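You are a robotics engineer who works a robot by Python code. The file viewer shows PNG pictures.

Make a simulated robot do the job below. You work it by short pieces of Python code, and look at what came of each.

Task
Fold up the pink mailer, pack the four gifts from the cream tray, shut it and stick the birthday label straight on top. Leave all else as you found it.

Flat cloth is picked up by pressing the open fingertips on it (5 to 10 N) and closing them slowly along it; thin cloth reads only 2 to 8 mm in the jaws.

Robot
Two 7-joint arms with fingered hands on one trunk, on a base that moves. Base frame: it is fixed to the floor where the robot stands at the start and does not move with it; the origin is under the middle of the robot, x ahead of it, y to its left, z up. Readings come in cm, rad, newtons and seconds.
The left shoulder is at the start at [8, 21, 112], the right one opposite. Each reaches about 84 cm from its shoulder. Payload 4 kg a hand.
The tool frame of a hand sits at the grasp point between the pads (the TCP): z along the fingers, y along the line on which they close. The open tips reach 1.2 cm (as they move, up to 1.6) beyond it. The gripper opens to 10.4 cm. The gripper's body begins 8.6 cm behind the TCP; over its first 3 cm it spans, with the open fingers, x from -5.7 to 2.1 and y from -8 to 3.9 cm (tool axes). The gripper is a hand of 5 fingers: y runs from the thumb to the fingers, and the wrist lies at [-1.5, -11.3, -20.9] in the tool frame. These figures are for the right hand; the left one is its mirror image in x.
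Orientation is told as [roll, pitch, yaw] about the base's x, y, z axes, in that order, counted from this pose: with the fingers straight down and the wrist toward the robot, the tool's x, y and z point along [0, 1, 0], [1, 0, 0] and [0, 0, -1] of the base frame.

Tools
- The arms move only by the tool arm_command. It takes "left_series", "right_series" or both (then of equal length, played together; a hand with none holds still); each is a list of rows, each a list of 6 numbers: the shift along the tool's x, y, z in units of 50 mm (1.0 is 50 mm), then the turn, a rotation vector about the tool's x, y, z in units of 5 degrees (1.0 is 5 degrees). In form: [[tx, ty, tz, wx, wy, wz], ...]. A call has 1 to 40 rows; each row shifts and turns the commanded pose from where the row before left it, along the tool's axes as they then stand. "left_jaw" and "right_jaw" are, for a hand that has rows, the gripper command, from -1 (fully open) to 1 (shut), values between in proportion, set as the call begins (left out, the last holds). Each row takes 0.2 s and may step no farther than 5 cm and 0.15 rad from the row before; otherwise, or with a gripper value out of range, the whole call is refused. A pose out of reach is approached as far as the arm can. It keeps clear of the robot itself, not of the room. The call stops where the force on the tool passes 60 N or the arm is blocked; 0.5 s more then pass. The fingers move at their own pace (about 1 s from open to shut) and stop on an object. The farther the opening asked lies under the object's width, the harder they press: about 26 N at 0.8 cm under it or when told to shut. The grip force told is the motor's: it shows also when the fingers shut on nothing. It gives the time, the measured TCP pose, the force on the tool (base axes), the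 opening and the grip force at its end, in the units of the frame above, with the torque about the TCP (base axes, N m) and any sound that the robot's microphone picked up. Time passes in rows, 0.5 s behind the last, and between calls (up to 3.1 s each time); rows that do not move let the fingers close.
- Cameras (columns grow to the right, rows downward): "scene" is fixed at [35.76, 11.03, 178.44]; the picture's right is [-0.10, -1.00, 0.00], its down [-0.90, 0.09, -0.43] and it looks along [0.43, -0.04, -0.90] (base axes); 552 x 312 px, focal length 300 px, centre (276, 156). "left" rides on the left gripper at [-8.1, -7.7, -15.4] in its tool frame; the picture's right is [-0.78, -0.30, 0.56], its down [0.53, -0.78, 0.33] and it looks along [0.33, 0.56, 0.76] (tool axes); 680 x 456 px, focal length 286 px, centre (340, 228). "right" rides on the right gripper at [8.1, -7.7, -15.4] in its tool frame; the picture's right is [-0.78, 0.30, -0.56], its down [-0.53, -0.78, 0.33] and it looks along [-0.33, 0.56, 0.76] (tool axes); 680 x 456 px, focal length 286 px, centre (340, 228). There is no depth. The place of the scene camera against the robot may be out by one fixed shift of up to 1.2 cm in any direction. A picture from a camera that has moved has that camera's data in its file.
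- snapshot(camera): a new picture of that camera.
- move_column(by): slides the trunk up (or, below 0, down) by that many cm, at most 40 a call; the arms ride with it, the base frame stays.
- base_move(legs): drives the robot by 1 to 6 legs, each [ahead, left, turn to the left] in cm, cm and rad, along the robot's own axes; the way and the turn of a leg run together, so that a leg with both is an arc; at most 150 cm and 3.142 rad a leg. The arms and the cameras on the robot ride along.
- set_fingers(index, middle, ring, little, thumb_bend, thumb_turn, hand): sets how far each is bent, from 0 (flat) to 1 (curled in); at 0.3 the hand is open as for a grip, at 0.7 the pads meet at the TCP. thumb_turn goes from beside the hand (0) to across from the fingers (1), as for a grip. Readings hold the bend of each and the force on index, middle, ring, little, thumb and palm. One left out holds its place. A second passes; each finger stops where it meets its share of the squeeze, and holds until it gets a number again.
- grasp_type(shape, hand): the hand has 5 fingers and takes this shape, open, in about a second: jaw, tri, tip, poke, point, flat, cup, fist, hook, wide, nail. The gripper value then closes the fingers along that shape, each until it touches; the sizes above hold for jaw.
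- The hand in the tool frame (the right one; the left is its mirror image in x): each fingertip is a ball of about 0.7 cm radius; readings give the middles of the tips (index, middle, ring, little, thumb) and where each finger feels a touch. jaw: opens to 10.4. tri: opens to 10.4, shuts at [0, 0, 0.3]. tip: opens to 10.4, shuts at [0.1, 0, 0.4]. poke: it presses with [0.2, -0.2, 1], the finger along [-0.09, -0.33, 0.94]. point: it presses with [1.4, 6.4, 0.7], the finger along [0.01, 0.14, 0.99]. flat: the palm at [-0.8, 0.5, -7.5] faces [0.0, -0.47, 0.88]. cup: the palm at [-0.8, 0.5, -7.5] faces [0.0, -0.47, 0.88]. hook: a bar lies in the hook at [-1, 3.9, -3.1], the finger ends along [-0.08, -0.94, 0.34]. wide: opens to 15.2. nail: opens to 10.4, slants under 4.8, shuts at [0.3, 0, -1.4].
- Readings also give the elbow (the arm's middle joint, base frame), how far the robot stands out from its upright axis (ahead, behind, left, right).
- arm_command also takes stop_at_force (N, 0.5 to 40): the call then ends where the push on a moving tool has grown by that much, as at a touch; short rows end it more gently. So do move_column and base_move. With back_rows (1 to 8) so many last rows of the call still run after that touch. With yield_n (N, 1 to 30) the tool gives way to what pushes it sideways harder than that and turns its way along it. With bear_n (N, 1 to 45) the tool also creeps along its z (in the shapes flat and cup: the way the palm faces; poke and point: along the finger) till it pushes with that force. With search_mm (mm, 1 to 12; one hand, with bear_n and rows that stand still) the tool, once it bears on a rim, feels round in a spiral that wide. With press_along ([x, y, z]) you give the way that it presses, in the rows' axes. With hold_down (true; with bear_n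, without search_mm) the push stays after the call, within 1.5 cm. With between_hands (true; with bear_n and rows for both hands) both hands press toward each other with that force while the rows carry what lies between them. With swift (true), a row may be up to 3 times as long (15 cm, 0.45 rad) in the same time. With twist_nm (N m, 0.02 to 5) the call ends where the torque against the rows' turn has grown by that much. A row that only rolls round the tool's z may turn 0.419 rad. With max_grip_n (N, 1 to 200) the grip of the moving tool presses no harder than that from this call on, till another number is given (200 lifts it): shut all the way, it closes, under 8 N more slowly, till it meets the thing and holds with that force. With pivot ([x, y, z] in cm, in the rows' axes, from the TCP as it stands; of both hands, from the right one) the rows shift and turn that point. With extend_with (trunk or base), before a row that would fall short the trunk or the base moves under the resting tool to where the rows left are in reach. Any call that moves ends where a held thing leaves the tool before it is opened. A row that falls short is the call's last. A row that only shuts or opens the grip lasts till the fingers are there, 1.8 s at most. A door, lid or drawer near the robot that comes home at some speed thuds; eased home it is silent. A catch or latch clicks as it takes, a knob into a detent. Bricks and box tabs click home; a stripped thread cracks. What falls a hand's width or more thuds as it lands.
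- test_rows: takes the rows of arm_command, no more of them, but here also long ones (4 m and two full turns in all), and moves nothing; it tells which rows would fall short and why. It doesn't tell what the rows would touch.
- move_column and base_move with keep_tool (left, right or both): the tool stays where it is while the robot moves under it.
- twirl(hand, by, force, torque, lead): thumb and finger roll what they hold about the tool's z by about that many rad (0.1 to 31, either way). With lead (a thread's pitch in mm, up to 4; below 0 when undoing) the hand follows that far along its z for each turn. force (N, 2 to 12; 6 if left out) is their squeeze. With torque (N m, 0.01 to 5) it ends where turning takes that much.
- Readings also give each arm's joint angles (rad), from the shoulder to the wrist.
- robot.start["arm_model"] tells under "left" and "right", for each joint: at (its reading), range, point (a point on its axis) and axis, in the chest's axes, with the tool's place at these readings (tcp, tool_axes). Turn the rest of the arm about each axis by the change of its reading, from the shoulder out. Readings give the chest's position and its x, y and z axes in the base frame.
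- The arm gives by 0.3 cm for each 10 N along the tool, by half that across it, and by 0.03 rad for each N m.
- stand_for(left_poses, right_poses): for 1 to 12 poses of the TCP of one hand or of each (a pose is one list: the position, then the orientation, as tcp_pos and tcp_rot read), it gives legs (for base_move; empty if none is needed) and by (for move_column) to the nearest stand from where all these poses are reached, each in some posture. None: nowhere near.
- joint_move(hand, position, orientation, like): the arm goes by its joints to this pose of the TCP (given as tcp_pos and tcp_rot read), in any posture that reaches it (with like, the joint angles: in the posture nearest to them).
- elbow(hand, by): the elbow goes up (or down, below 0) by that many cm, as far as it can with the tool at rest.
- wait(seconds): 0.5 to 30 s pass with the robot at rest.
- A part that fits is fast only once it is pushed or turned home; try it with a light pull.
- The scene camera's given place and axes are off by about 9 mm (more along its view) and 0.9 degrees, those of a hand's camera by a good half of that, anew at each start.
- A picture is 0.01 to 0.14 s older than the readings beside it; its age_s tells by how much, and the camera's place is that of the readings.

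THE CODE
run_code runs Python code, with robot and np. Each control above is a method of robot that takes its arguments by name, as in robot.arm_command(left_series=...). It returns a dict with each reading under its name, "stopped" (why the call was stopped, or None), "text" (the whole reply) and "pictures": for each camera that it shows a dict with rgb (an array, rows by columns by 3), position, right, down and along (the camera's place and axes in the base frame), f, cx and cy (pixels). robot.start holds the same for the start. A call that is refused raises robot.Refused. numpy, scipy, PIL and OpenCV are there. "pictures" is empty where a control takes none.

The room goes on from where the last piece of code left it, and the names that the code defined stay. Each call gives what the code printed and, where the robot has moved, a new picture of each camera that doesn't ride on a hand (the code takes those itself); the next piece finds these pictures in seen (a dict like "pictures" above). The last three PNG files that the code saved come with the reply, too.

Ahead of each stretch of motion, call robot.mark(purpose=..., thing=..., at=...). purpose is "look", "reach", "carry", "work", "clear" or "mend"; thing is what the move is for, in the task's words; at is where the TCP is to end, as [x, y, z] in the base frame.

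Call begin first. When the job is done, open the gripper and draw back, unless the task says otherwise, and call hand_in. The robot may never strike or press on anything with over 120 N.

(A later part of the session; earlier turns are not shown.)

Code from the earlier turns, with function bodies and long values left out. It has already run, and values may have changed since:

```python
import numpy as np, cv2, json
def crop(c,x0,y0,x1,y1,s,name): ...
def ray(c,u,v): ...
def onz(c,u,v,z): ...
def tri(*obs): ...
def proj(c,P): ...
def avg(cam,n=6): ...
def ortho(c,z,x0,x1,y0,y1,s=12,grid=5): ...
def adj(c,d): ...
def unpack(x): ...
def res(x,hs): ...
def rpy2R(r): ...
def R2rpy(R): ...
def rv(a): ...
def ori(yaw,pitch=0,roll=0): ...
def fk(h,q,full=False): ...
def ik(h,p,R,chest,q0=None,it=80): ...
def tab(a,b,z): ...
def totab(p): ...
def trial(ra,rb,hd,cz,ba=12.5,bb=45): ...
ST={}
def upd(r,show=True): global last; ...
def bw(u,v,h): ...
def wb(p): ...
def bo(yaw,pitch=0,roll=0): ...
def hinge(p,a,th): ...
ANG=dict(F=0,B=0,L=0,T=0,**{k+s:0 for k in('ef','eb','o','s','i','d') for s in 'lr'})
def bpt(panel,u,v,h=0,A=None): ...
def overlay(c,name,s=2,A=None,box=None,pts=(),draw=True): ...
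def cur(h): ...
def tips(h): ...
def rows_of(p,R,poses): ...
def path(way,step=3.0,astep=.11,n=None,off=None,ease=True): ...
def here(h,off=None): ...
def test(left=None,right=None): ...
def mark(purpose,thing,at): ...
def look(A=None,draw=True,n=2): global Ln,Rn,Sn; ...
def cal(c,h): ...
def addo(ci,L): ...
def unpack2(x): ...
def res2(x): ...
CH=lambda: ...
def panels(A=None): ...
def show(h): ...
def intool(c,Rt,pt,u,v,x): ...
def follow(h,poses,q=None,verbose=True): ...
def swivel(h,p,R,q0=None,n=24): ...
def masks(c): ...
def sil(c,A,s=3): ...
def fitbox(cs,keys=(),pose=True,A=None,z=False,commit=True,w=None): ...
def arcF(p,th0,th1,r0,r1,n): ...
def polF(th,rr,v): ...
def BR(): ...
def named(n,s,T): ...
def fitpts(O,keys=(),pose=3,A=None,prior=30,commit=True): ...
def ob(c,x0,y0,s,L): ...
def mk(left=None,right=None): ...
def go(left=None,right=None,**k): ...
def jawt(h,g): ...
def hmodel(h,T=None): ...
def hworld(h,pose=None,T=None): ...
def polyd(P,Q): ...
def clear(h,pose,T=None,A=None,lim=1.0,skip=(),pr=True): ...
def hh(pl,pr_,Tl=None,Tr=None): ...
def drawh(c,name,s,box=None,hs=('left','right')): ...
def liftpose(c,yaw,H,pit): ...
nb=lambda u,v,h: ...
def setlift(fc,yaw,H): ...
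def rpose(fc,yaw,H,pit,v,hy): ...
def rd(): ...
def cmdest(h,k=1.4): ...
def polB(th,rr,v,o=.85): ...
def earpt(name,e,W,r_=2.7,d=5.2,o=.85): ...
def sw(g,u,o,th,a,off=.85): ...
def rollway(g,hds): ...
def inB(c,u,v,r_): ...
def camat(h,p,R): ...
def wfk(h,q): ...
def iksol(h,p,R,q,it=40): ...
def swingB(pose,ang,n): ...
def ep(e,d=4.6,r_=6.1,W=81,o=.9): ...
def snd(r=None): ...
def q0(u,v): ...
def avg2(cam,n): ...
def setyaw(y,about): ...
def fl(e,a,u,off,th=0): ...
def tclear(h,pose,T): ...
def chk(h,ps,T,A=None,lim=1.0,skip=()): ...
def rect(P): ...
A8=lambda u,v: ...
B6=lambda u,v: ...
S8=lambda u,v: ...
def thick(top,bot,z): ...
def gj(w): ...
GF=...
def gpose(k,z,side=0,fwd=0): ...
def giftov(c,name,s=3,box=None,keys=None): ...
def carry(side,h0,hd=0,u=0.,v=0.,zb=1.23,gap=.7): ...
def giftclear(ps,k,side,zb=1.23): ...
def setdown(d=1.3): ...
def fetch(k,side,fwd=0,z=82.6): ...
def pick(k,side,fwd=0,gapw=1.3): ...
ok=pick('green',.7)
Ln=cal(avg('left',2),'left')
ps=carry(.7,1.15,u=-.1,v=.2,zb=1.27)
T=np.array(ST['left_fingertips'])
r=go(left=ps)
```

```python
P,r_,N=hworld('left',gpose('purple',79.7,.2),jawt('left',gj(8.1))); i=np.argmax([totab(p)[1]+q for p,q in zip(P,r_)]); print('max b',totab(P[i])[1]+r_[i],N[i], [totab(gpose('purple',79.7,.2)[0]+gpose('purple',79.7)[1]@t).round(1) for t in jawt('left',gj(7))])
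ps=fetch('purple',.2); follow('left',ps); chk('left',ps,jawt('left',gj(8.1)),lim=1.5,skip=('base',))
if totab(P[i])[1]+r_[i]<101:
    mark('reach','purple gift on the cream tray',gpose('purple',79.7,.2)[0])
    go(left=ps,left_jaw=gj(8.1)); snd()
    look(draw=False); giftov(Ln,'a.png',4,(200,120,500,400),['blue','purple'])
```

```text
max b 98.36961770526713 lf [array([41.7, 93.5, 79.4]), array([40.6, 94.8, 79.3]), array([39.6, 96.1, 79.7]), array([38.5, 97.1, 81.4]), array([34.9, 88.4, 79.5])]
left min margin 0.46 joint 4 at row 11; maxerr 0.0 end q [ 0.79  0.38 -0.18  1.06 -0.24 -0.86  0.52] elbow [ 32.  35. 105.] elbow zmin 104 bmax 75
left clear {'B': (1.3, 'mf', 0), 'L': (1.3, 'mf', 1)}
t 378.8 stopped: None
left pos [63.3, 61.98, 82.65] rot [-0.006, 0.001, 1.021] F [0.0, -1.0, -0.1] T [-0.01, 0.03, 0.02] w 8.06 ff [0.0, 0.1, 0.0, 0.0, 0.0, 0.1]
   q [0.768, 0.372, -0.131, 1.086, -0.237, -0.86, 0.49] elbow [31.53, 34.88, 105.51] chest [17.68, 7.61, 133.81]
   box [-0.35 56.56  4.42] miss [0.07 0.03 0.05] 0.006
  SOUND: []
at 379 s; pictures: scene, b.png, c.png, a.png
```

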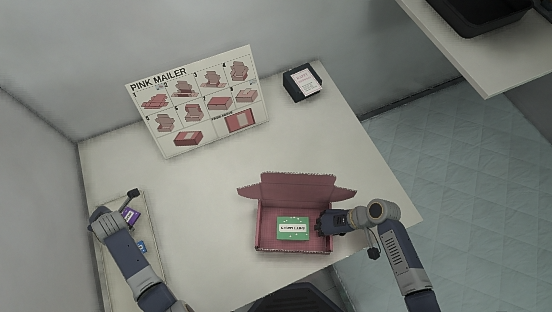

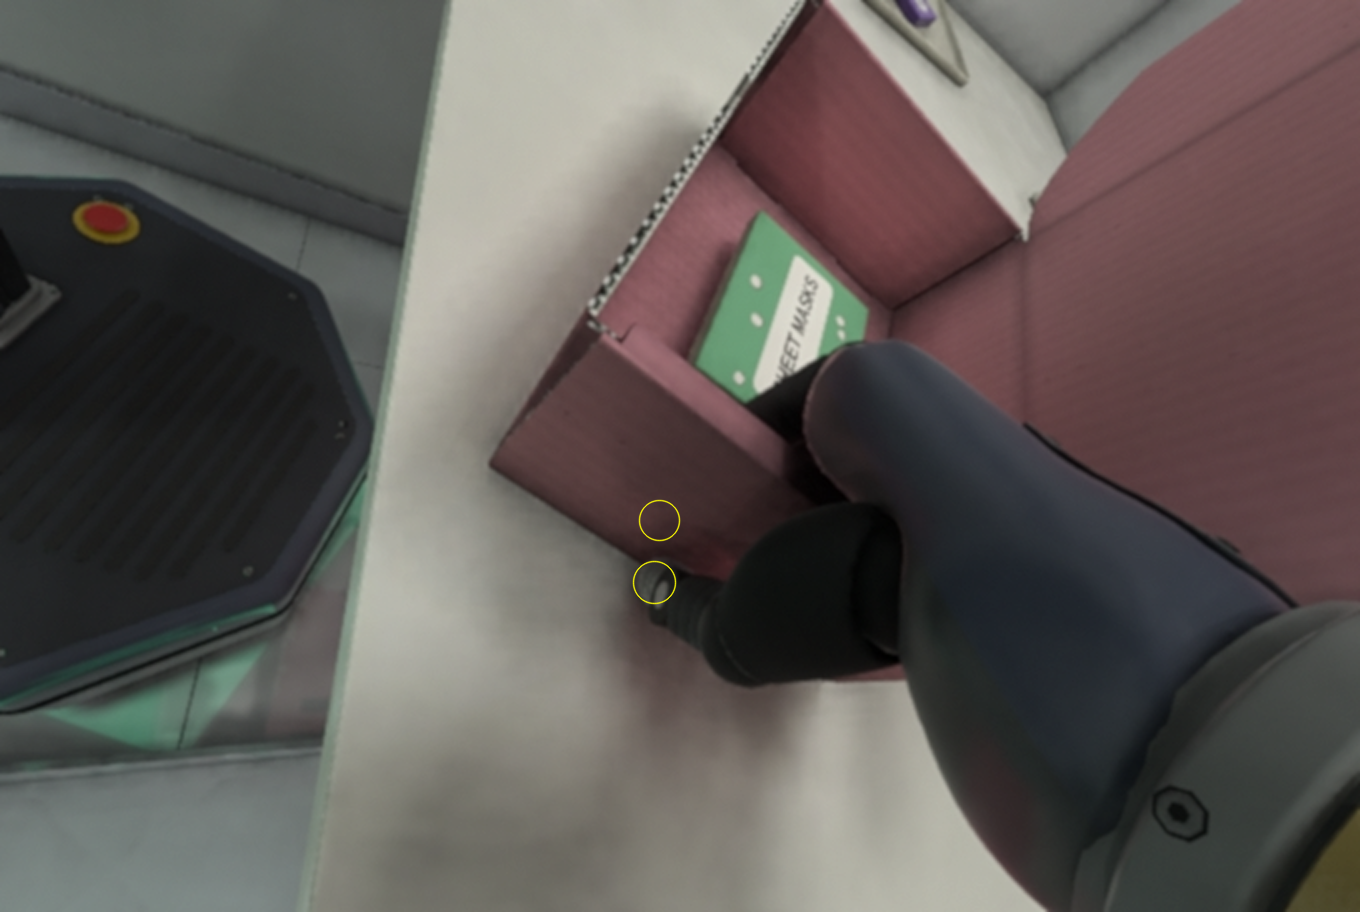

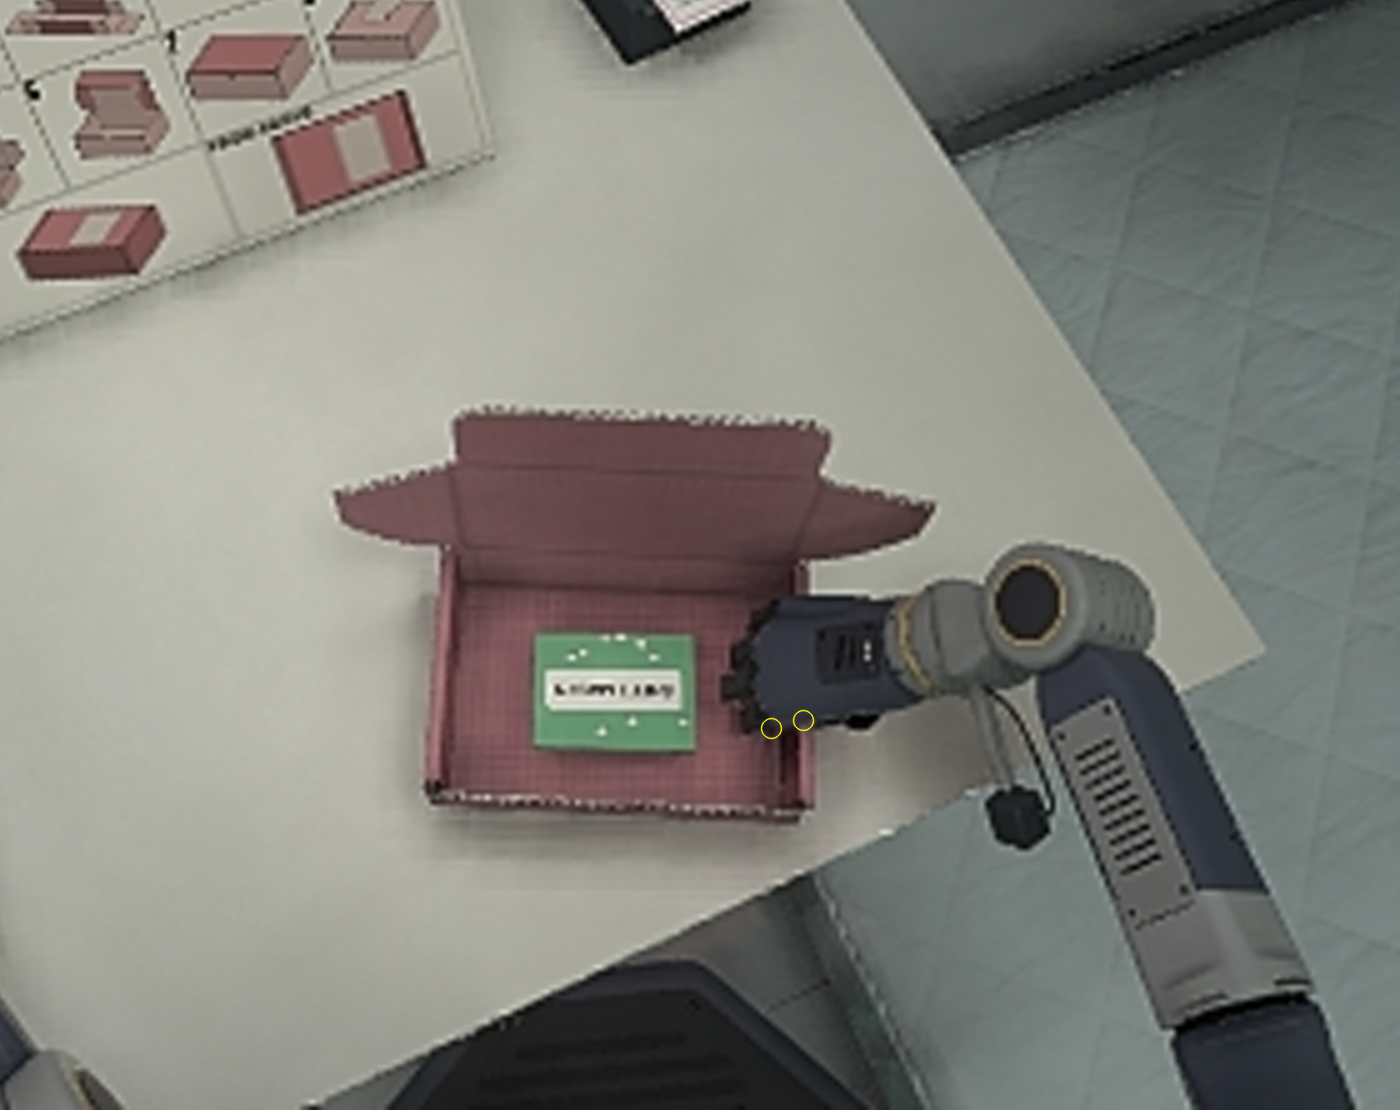

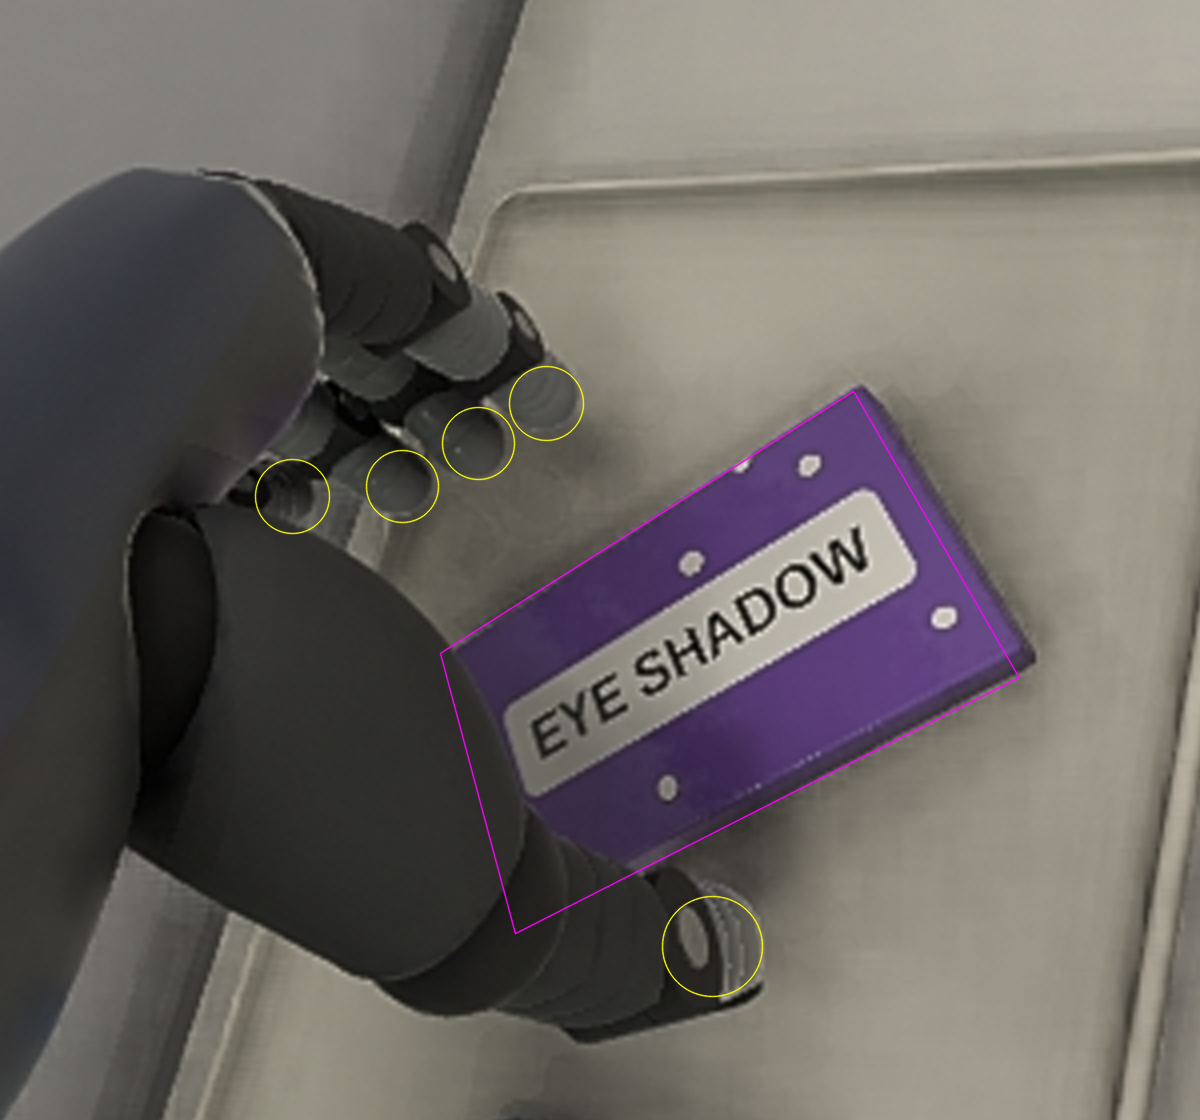

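```python
GF['purple']['w']=5.5
ok=pick('purple',.2,.12,1.5); print(ok)
if ok:
    zb=cur('left')[0][2]-78.45
    ps=carry(.2,2.3,u=-.15,v=.2,zb=zb); T=np.array(ST['left_fingertips']); follow('left',ps); chk('left',ps,T,lim=2,skip=('base',)); print(giftclear(ps,'purple',.2),min(hh(p,cur('right'),T,None)[0] for p in ps[-8:]))
    mark('carry','purple gift into the pink mailer',ps[-1][0]-[0,0,.7])
    r=go(left=ps); snd()
    if r['stopped'] is None and ST['left_finger forces'][4]>4:
        setdown(1.5)
look(draw=False)
```

```text
t 381.0 stopped: stopped in row 7 (left hand): the force on the tool changed by as much as was asked; the commanded pose now lies on the row's line, as far along as the tool got
left pos [63.21, 62.26, 79.55] rot [0.009, -0.004, 1.018] F [-0.5, 0.3, -0.2] T [0.0, -0.01, -0.01] w 6.97 ff [0.0, 0.2, 0.1, 0.0, 0.0, 0.0]
   q [0.756, 0.386, -0.129, 0.963, -0.284, -0.761, 0.543] elbow [32.16, 35.23, 105.1] chest [17.68, 7.62, 133.81]
   box [-0.48 56.83  1.32] miss [-0.08  0.2   0.2 ] 0.01
t 383.1 stopped: None
left pos [63.12, 62.19, 79.67] rot [0.009, -0.004, 1.018] F [-0.3, 0.2, 0.0] T [0.02, 0.03, 0.01] w 4.93 ff [5.0, 2.9, 1.9, 0.0, 9.9, 0.0]
   q [0.759, 0.384, -0.129, 0.972, -0.281, -0.766, 0.536] elbow [32.02, 35.29, 105.31] chest [17.69, 7.62, 133.82]
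   touch [[-0.52, 2.75, 0.47], [1.11, 2.58, 0.37], [2.73, 2.49, 0.06], None, [0.04, -2.81, 0.31]]
   box [-0.56 56.75  1.44] miss [-0.09 -0.07  0.07] 0.0
10.4
True
left min margin 0.42 joint 4 at row 12; maxerr 0.0 end q [ 0.5  -0.05 -1.23  1.5  -0.47 -0.97  0.75] elbow [ 23.  29. 104.] elbow zmin 104 bmax 75
left clear {}
(np.float64(4.8), 'ol', 18) 6.3
t 389.1 stopped: None
left pos [56.44, 6.24, 82.62] rot [-0.004, 0.001, -0.127] F [-0.2, -0.5, -0.3] T [-0.03, 0.0, 0.01] w 4.95 ff [5.0, 2.9, 1.5, 0.0, 9.3, 0.1]
   q [0.391, -0.037, -1.126, 1.513, -0.457, -0.986, 0.754] elbow [23.24, 29.48, 103.89] chest [17.67, 7.53, 133.85]
   touch [[-0.6, 2.62, 0.41], [1.06, 2.61, 0.44], [2.71, 2.59, -0.04], None, [-0.04, -2.84, 0.28]]
   box [0.07 0.4  4.39] miss [ 0.22 -0.03  0.17] 0.005
  SOUND: []
t 390.5 stopped: stopped in row 4 (left hand): the force on the tool changed by as much as was asked; the commanded pose now lies on the row's line, as far along as the tool got
left pos [56.41, 6.16, 81.74] rot [-0.002, 0.001, -0.127] F [-0.4, 1.1, -0.9] T [0.04, -0.01, -0.03] w 4.9 ff [5.2, 2.8, 1.3, 0.0, 9.5, 0.1]
   q [0.382, -0.026, -1.131, 1.48, -0.463, -0.967, 0.782] elbow [23.58, 29.64, 103.96] chest [17.67, 7.53, 133.85]
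   touch [[-0.6, 2.52, 0.41], [1.06, 2.64, 0.26], [2.73, 2.58, 0.0], None, [-0.07, -2.9, 0.29]]
   box [0.05 0.32 3.51] miss [-0.03 -0.08  0.62] 0.002
at 391 s; pictures: scene, a.png, b.png, c.png
```

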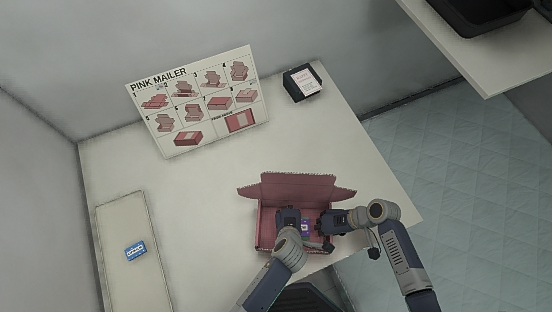

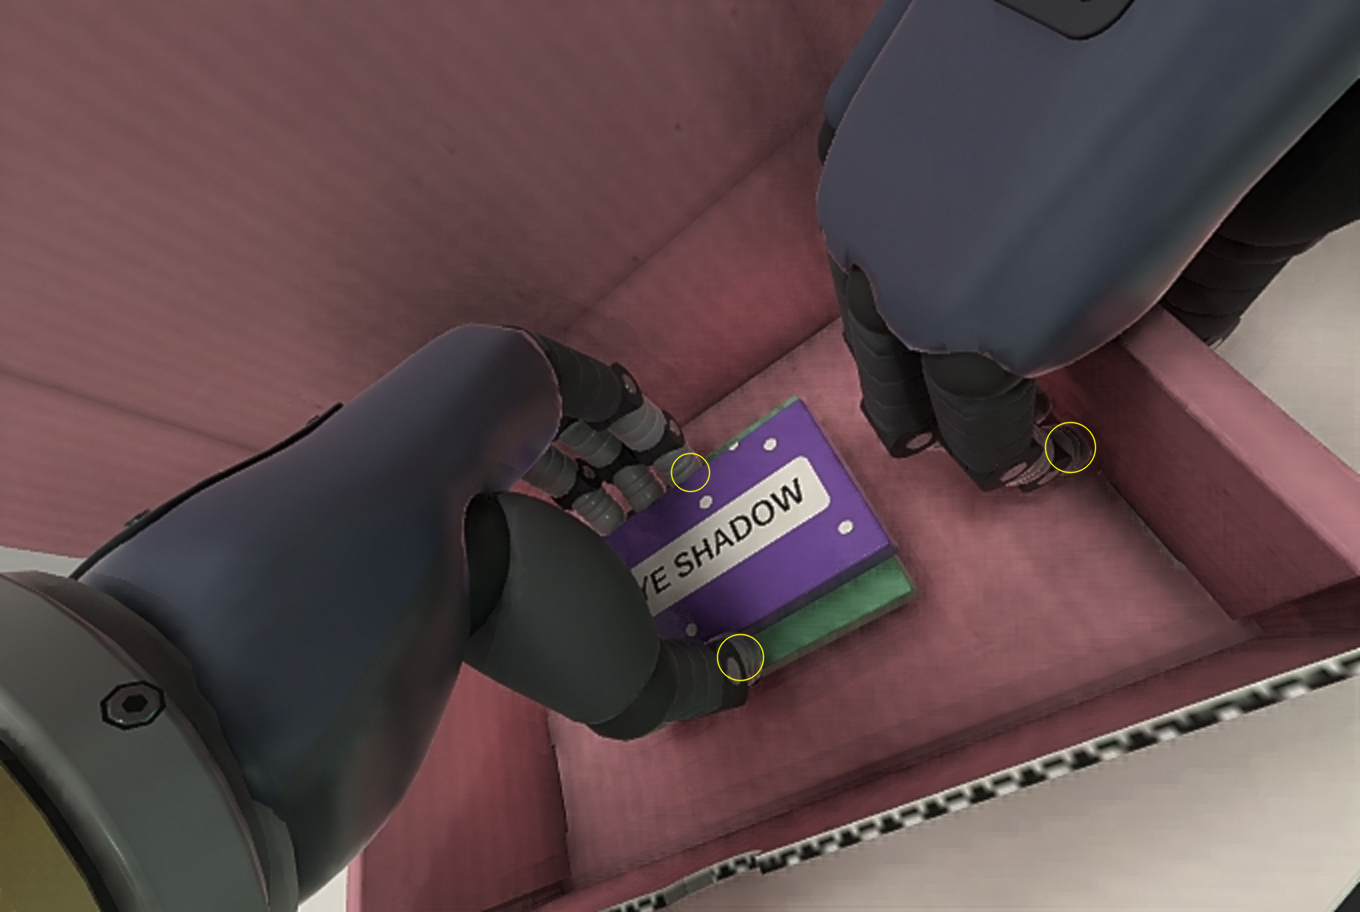

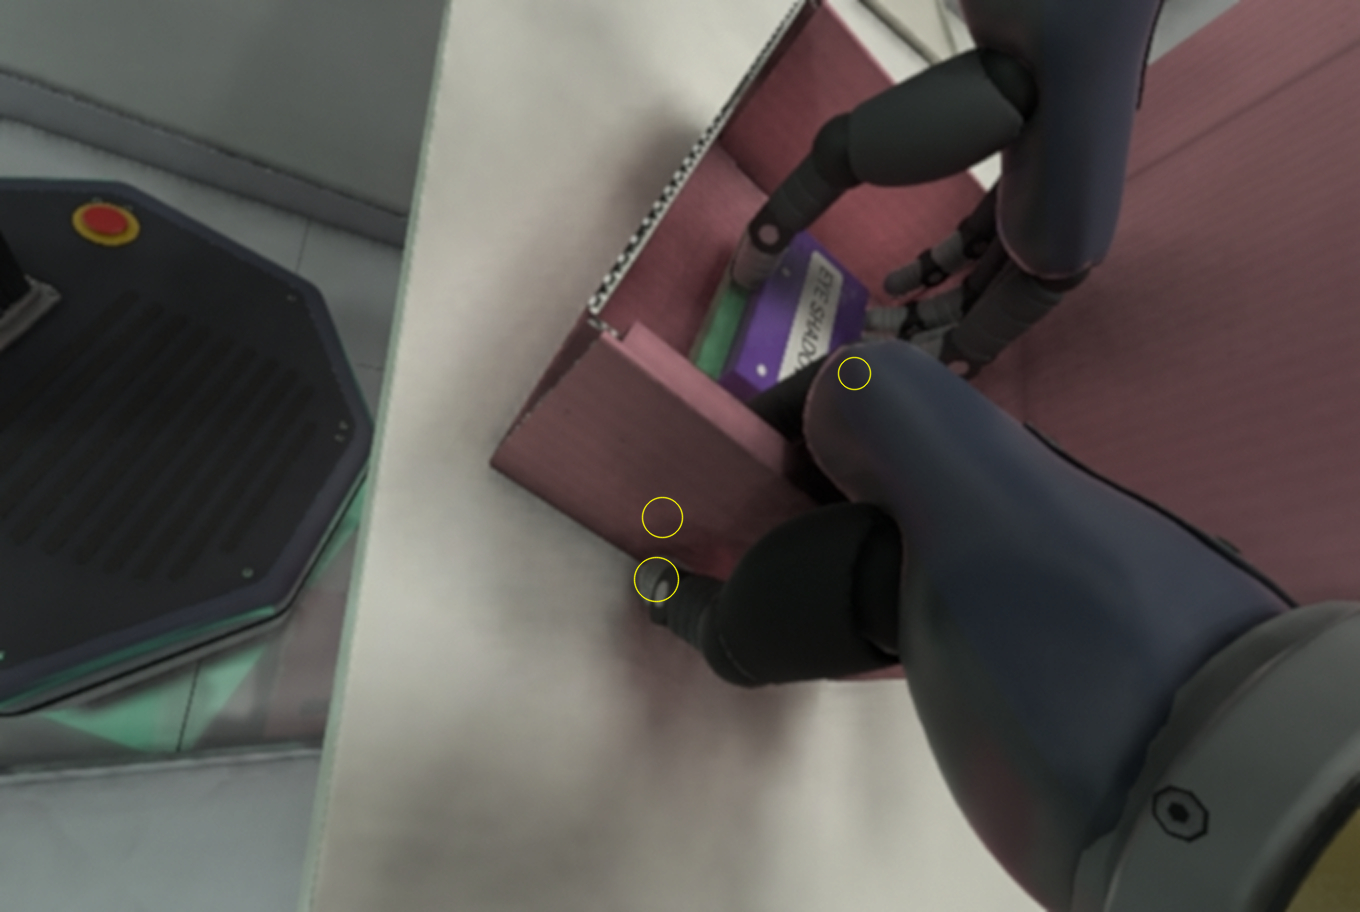

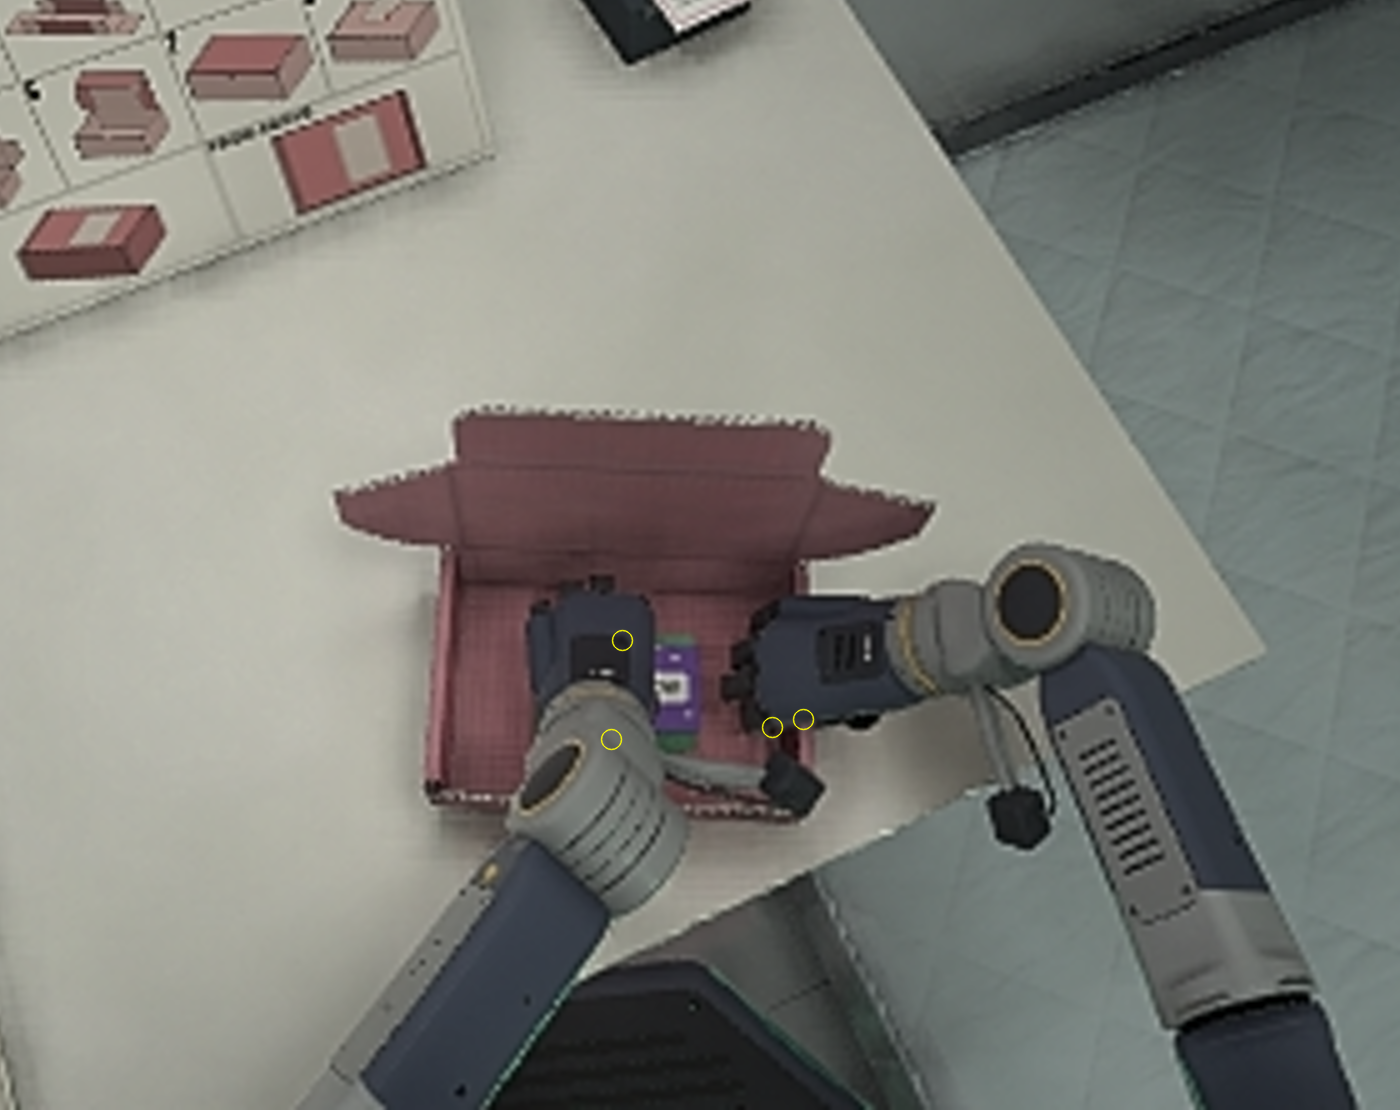

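```python
GF['blue']['c']=np.array([54.12,57.38]); GF['blue']['l']=5.95; GF['blue']['hd']=27
ps=fetch('blue',-.3); follow('left',ps); chk('left',ps,jawt('left',gj(6.4)),lim=1.5,skip=('base',))
mark('reach','blue gift on the cream tray',gpose('blue',79.7,-.3)[0])
go(left=ps,left_jaw=gj(6.4)); snd()
look(draw=False); giftov(Ln,'a.png',4,(200,120,500,400),['blue'])
```

```text
left min margin 0.44 joint 4 at row 11; maxerr 0.0 end q [ 0.86  0.09  0.09  1.41  0.34 -0.93 -0.61] elbow [ 26.  29. 104.] elbow zmin 104 bmax 73
left clear {}
t 396.4 stopped: None
left pos [54.22, 57.27, 82.75] rot [-0.003, -0.001, 0.471] F [-0.3, 0.3, -0.4] T [0.0, -0.02, -0.05] w 6.46 ff [0.0, 0.0, 0.0, 0.0, 0.0, 0.1]
   q [0.796, 0.086, 0.171, 1.414, 0.347, -0.946, -0.621] elbow [26.01, 28.84, 103.65] chest [17.69, 7.65, 133.93]
   box [-8.74 50.72  4.52] miss [-0.04  0.16  0.15] 0.003
  SOUND: []
at 396 s; pictures: scene, b.png, c.png, a.png
```

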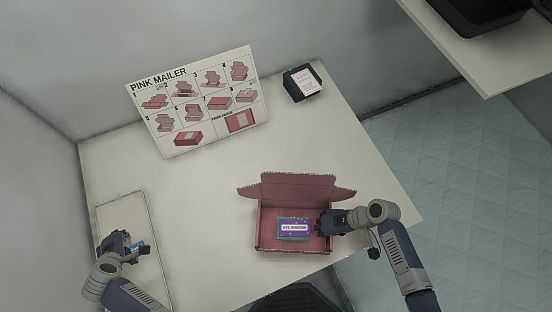

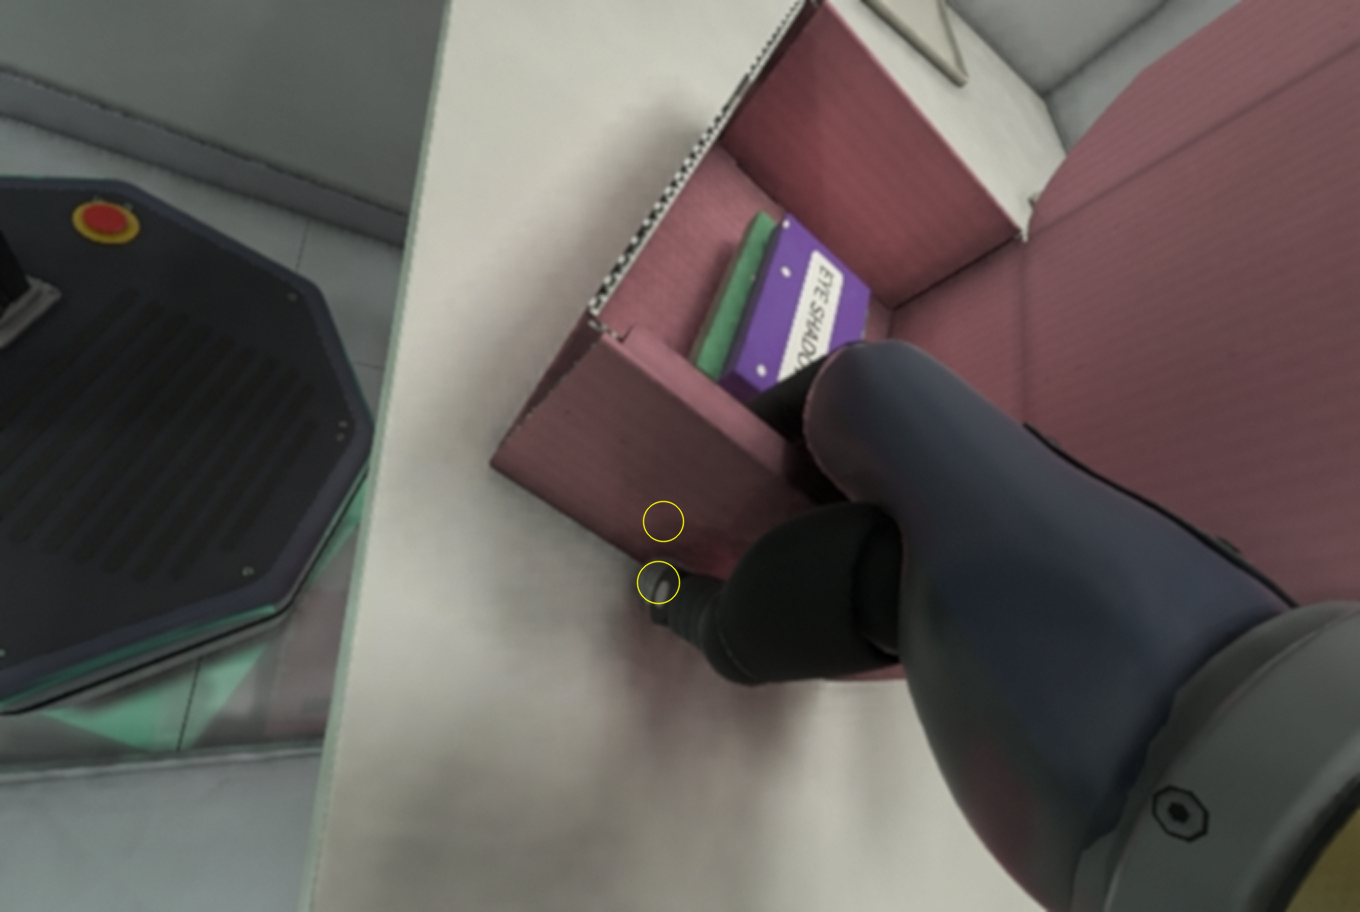

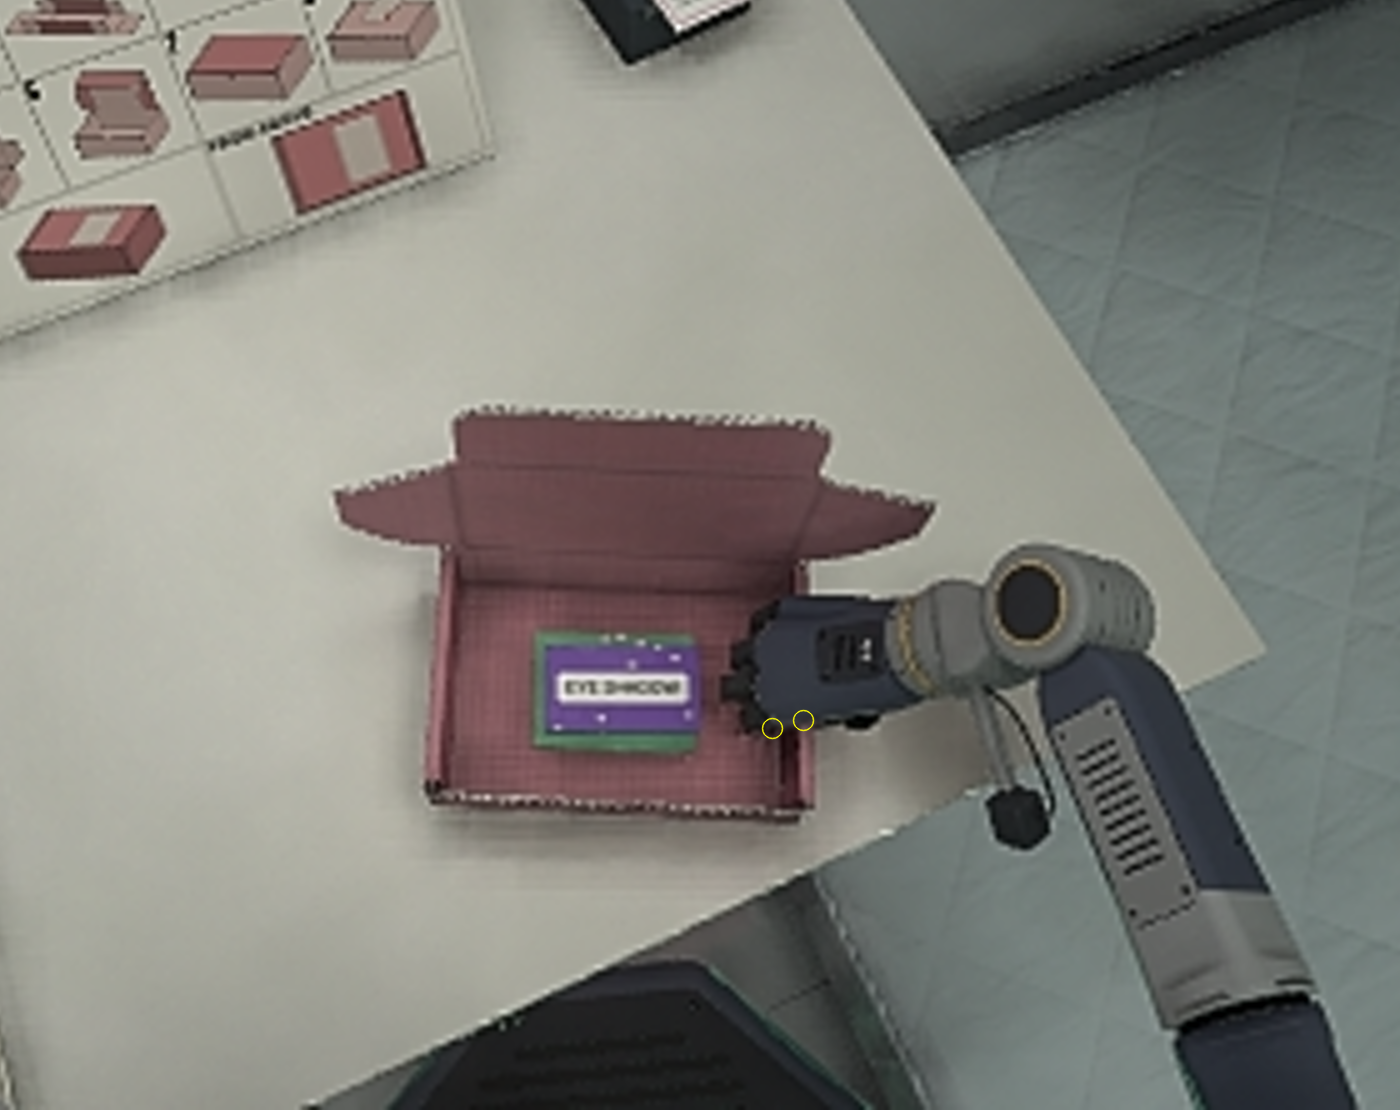

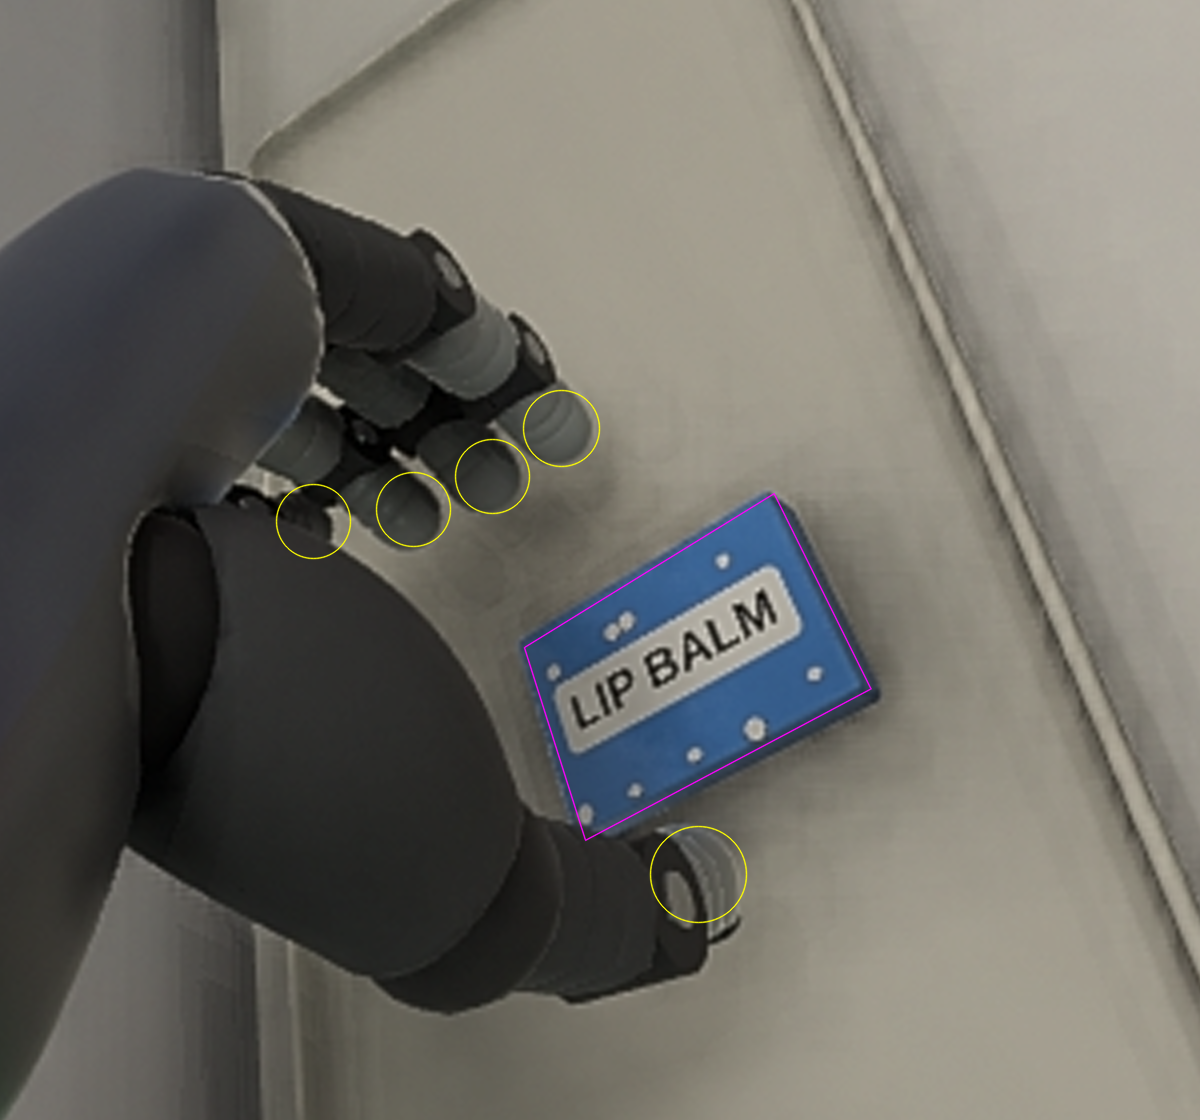

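```python
ok=pick('blue',-.3,0,1.4); print(ok)
if ok:
    zb=cur('left')[0][2]-78.45
    ps=carry(-.3,3.6,u=.1,v=.7,zb=zb); T=np.array(ST['left_fingertips']); follow('left',ps); chk('left',ps,T,lim=2,skip=('base',)); print(giftclear(ps,'blue',-.3),min(hh(p,cur('right'),T,None)[0] for p in ps[-8:]))
    mark('carry','blue gift into the pink mailer',ps[-1][0]-[0,0,.7])
    r=go(left=ps); snd()
    if r['stopped'] is None and ST['left_finger forces'][4]>4:
        setdown(1.5)
look(draw=False)
```

```text
t 398.5 stopped: stopped in row 7 (left hand): the force on the tool changed by as much as was asked; the commanded pose now lies on the row's line, as far along as the tool got
left pos [54.29, 57.17, 79.62] rot [0.004, -0.003, 0.47] F [-0.5, 0.5, -0.1] T [-0.04, 0.01, -0.02] w 5.3 ff [0.1, 0.2, 0.0, 0.1, 0.1, 0.0]
   q [0.789, 0.086, 0.173, 1.312, 0.368, -0.843, -0.663] elbow [26.01, 28.84, 103.65] chest [17.68, 7.67, 133.92]
   box [-8.66 50.63  1.39] miss [0.03 0.06 0.27] 0.005
t 400.2 stopped: None
left pos [54.3, 57.14, 79.62] rot [0.004, -0.003, 0.47] F [0.0, 0.5, -0.2] T [0.0, -0.01, -0.05] w 3.59 ff [4.9, 2.7, 1.7, 0.0, 9.3, 0.0]
   q [0.789, 0.086, 0.171, 1.312, 0.37, -0.843, -0.663] elbow [26.01, 28.84, 103.65] chest [17.7, 7.66, 133.92]
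   touch [[-0.57, 1.95, 0.43], [1.1, 1.75, 0.31], [2.73, 1.89, 0.05], None, [-0.08, -2.06, 0.26]]
   box [-8.65 50.6   1.39] miss [ 0.01 -0.03 -0.05] 0.0
9.9
True
left min margin 0.42 joint 4 at row 11; maxerr 0.0 end q [ 0.4  -0.02 -1.16  1.53 -0.44 -1.02  0.76] elbow [ 24.  30. 104.] elbow zmin 104 bmax 73
left clear {}
(np.float64(5.1), 'sl', 16) 6.2
t 405.3 stopped: None
left pos [56.37, 6.33, 83.58] rot [-0.004, 0.004, -0.132] F [-0.7, -0.5, -1.0] T [0.04, 0.01, -0.01] w 3.44 ff [4.6, 2.6, 1.7, 0.0, 9.0, 0.1]
   q [0.365, -0.04, -1.098, 1.548, -0.445, -1.016, 0.731] elbow [22.8, 29.4, 103.92] chest [17.64, 7.55, 133.73]
   touch [[-0.55, 1.88, 0.39], [1.18, 1.87, 0.3], [2.7, 1.83, -0.01], None, [0.02, -2.15, 0.2]]
   box [-0.01  0.48  5.35] miss [-0.1   0.1  -0.12] 0.006
  SOUND: []
t 406.6 stopped: stopped in row 4 (left hand): the force on the tool changed by as much as was asked; the commanded pose now lies on the row's line, as far along as the tool got
left pos [56.42, 6.25, 82.99] rot [-0.004, 0.004, -0.132] F [-0.5, -0.2, -0.4] T [0.0, 0.01, 0.0] w 3.45 ff [4.7, 2.6, 1.6, 0.0, 9.0, 0.0]
   q [0.36, -0.03, -1.1, 1.524, -0.447, -1.0, 0.75] elbow [23.26, 29.79, 103.76] chest [17.65, 7.56, 133.72]
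   touch [[-0.56, 1.88, 0.44], [1.11, 1.86, 0.29], [2.7, 1.83, 0.01], None, [0.01, -2.12, 0.37]]
   box [0.05 0.41 4.76] miss [ 0.05 -0.08  0.91] 0.0
at 407 s; pictures: scene, a.png, b.png, c.png
```

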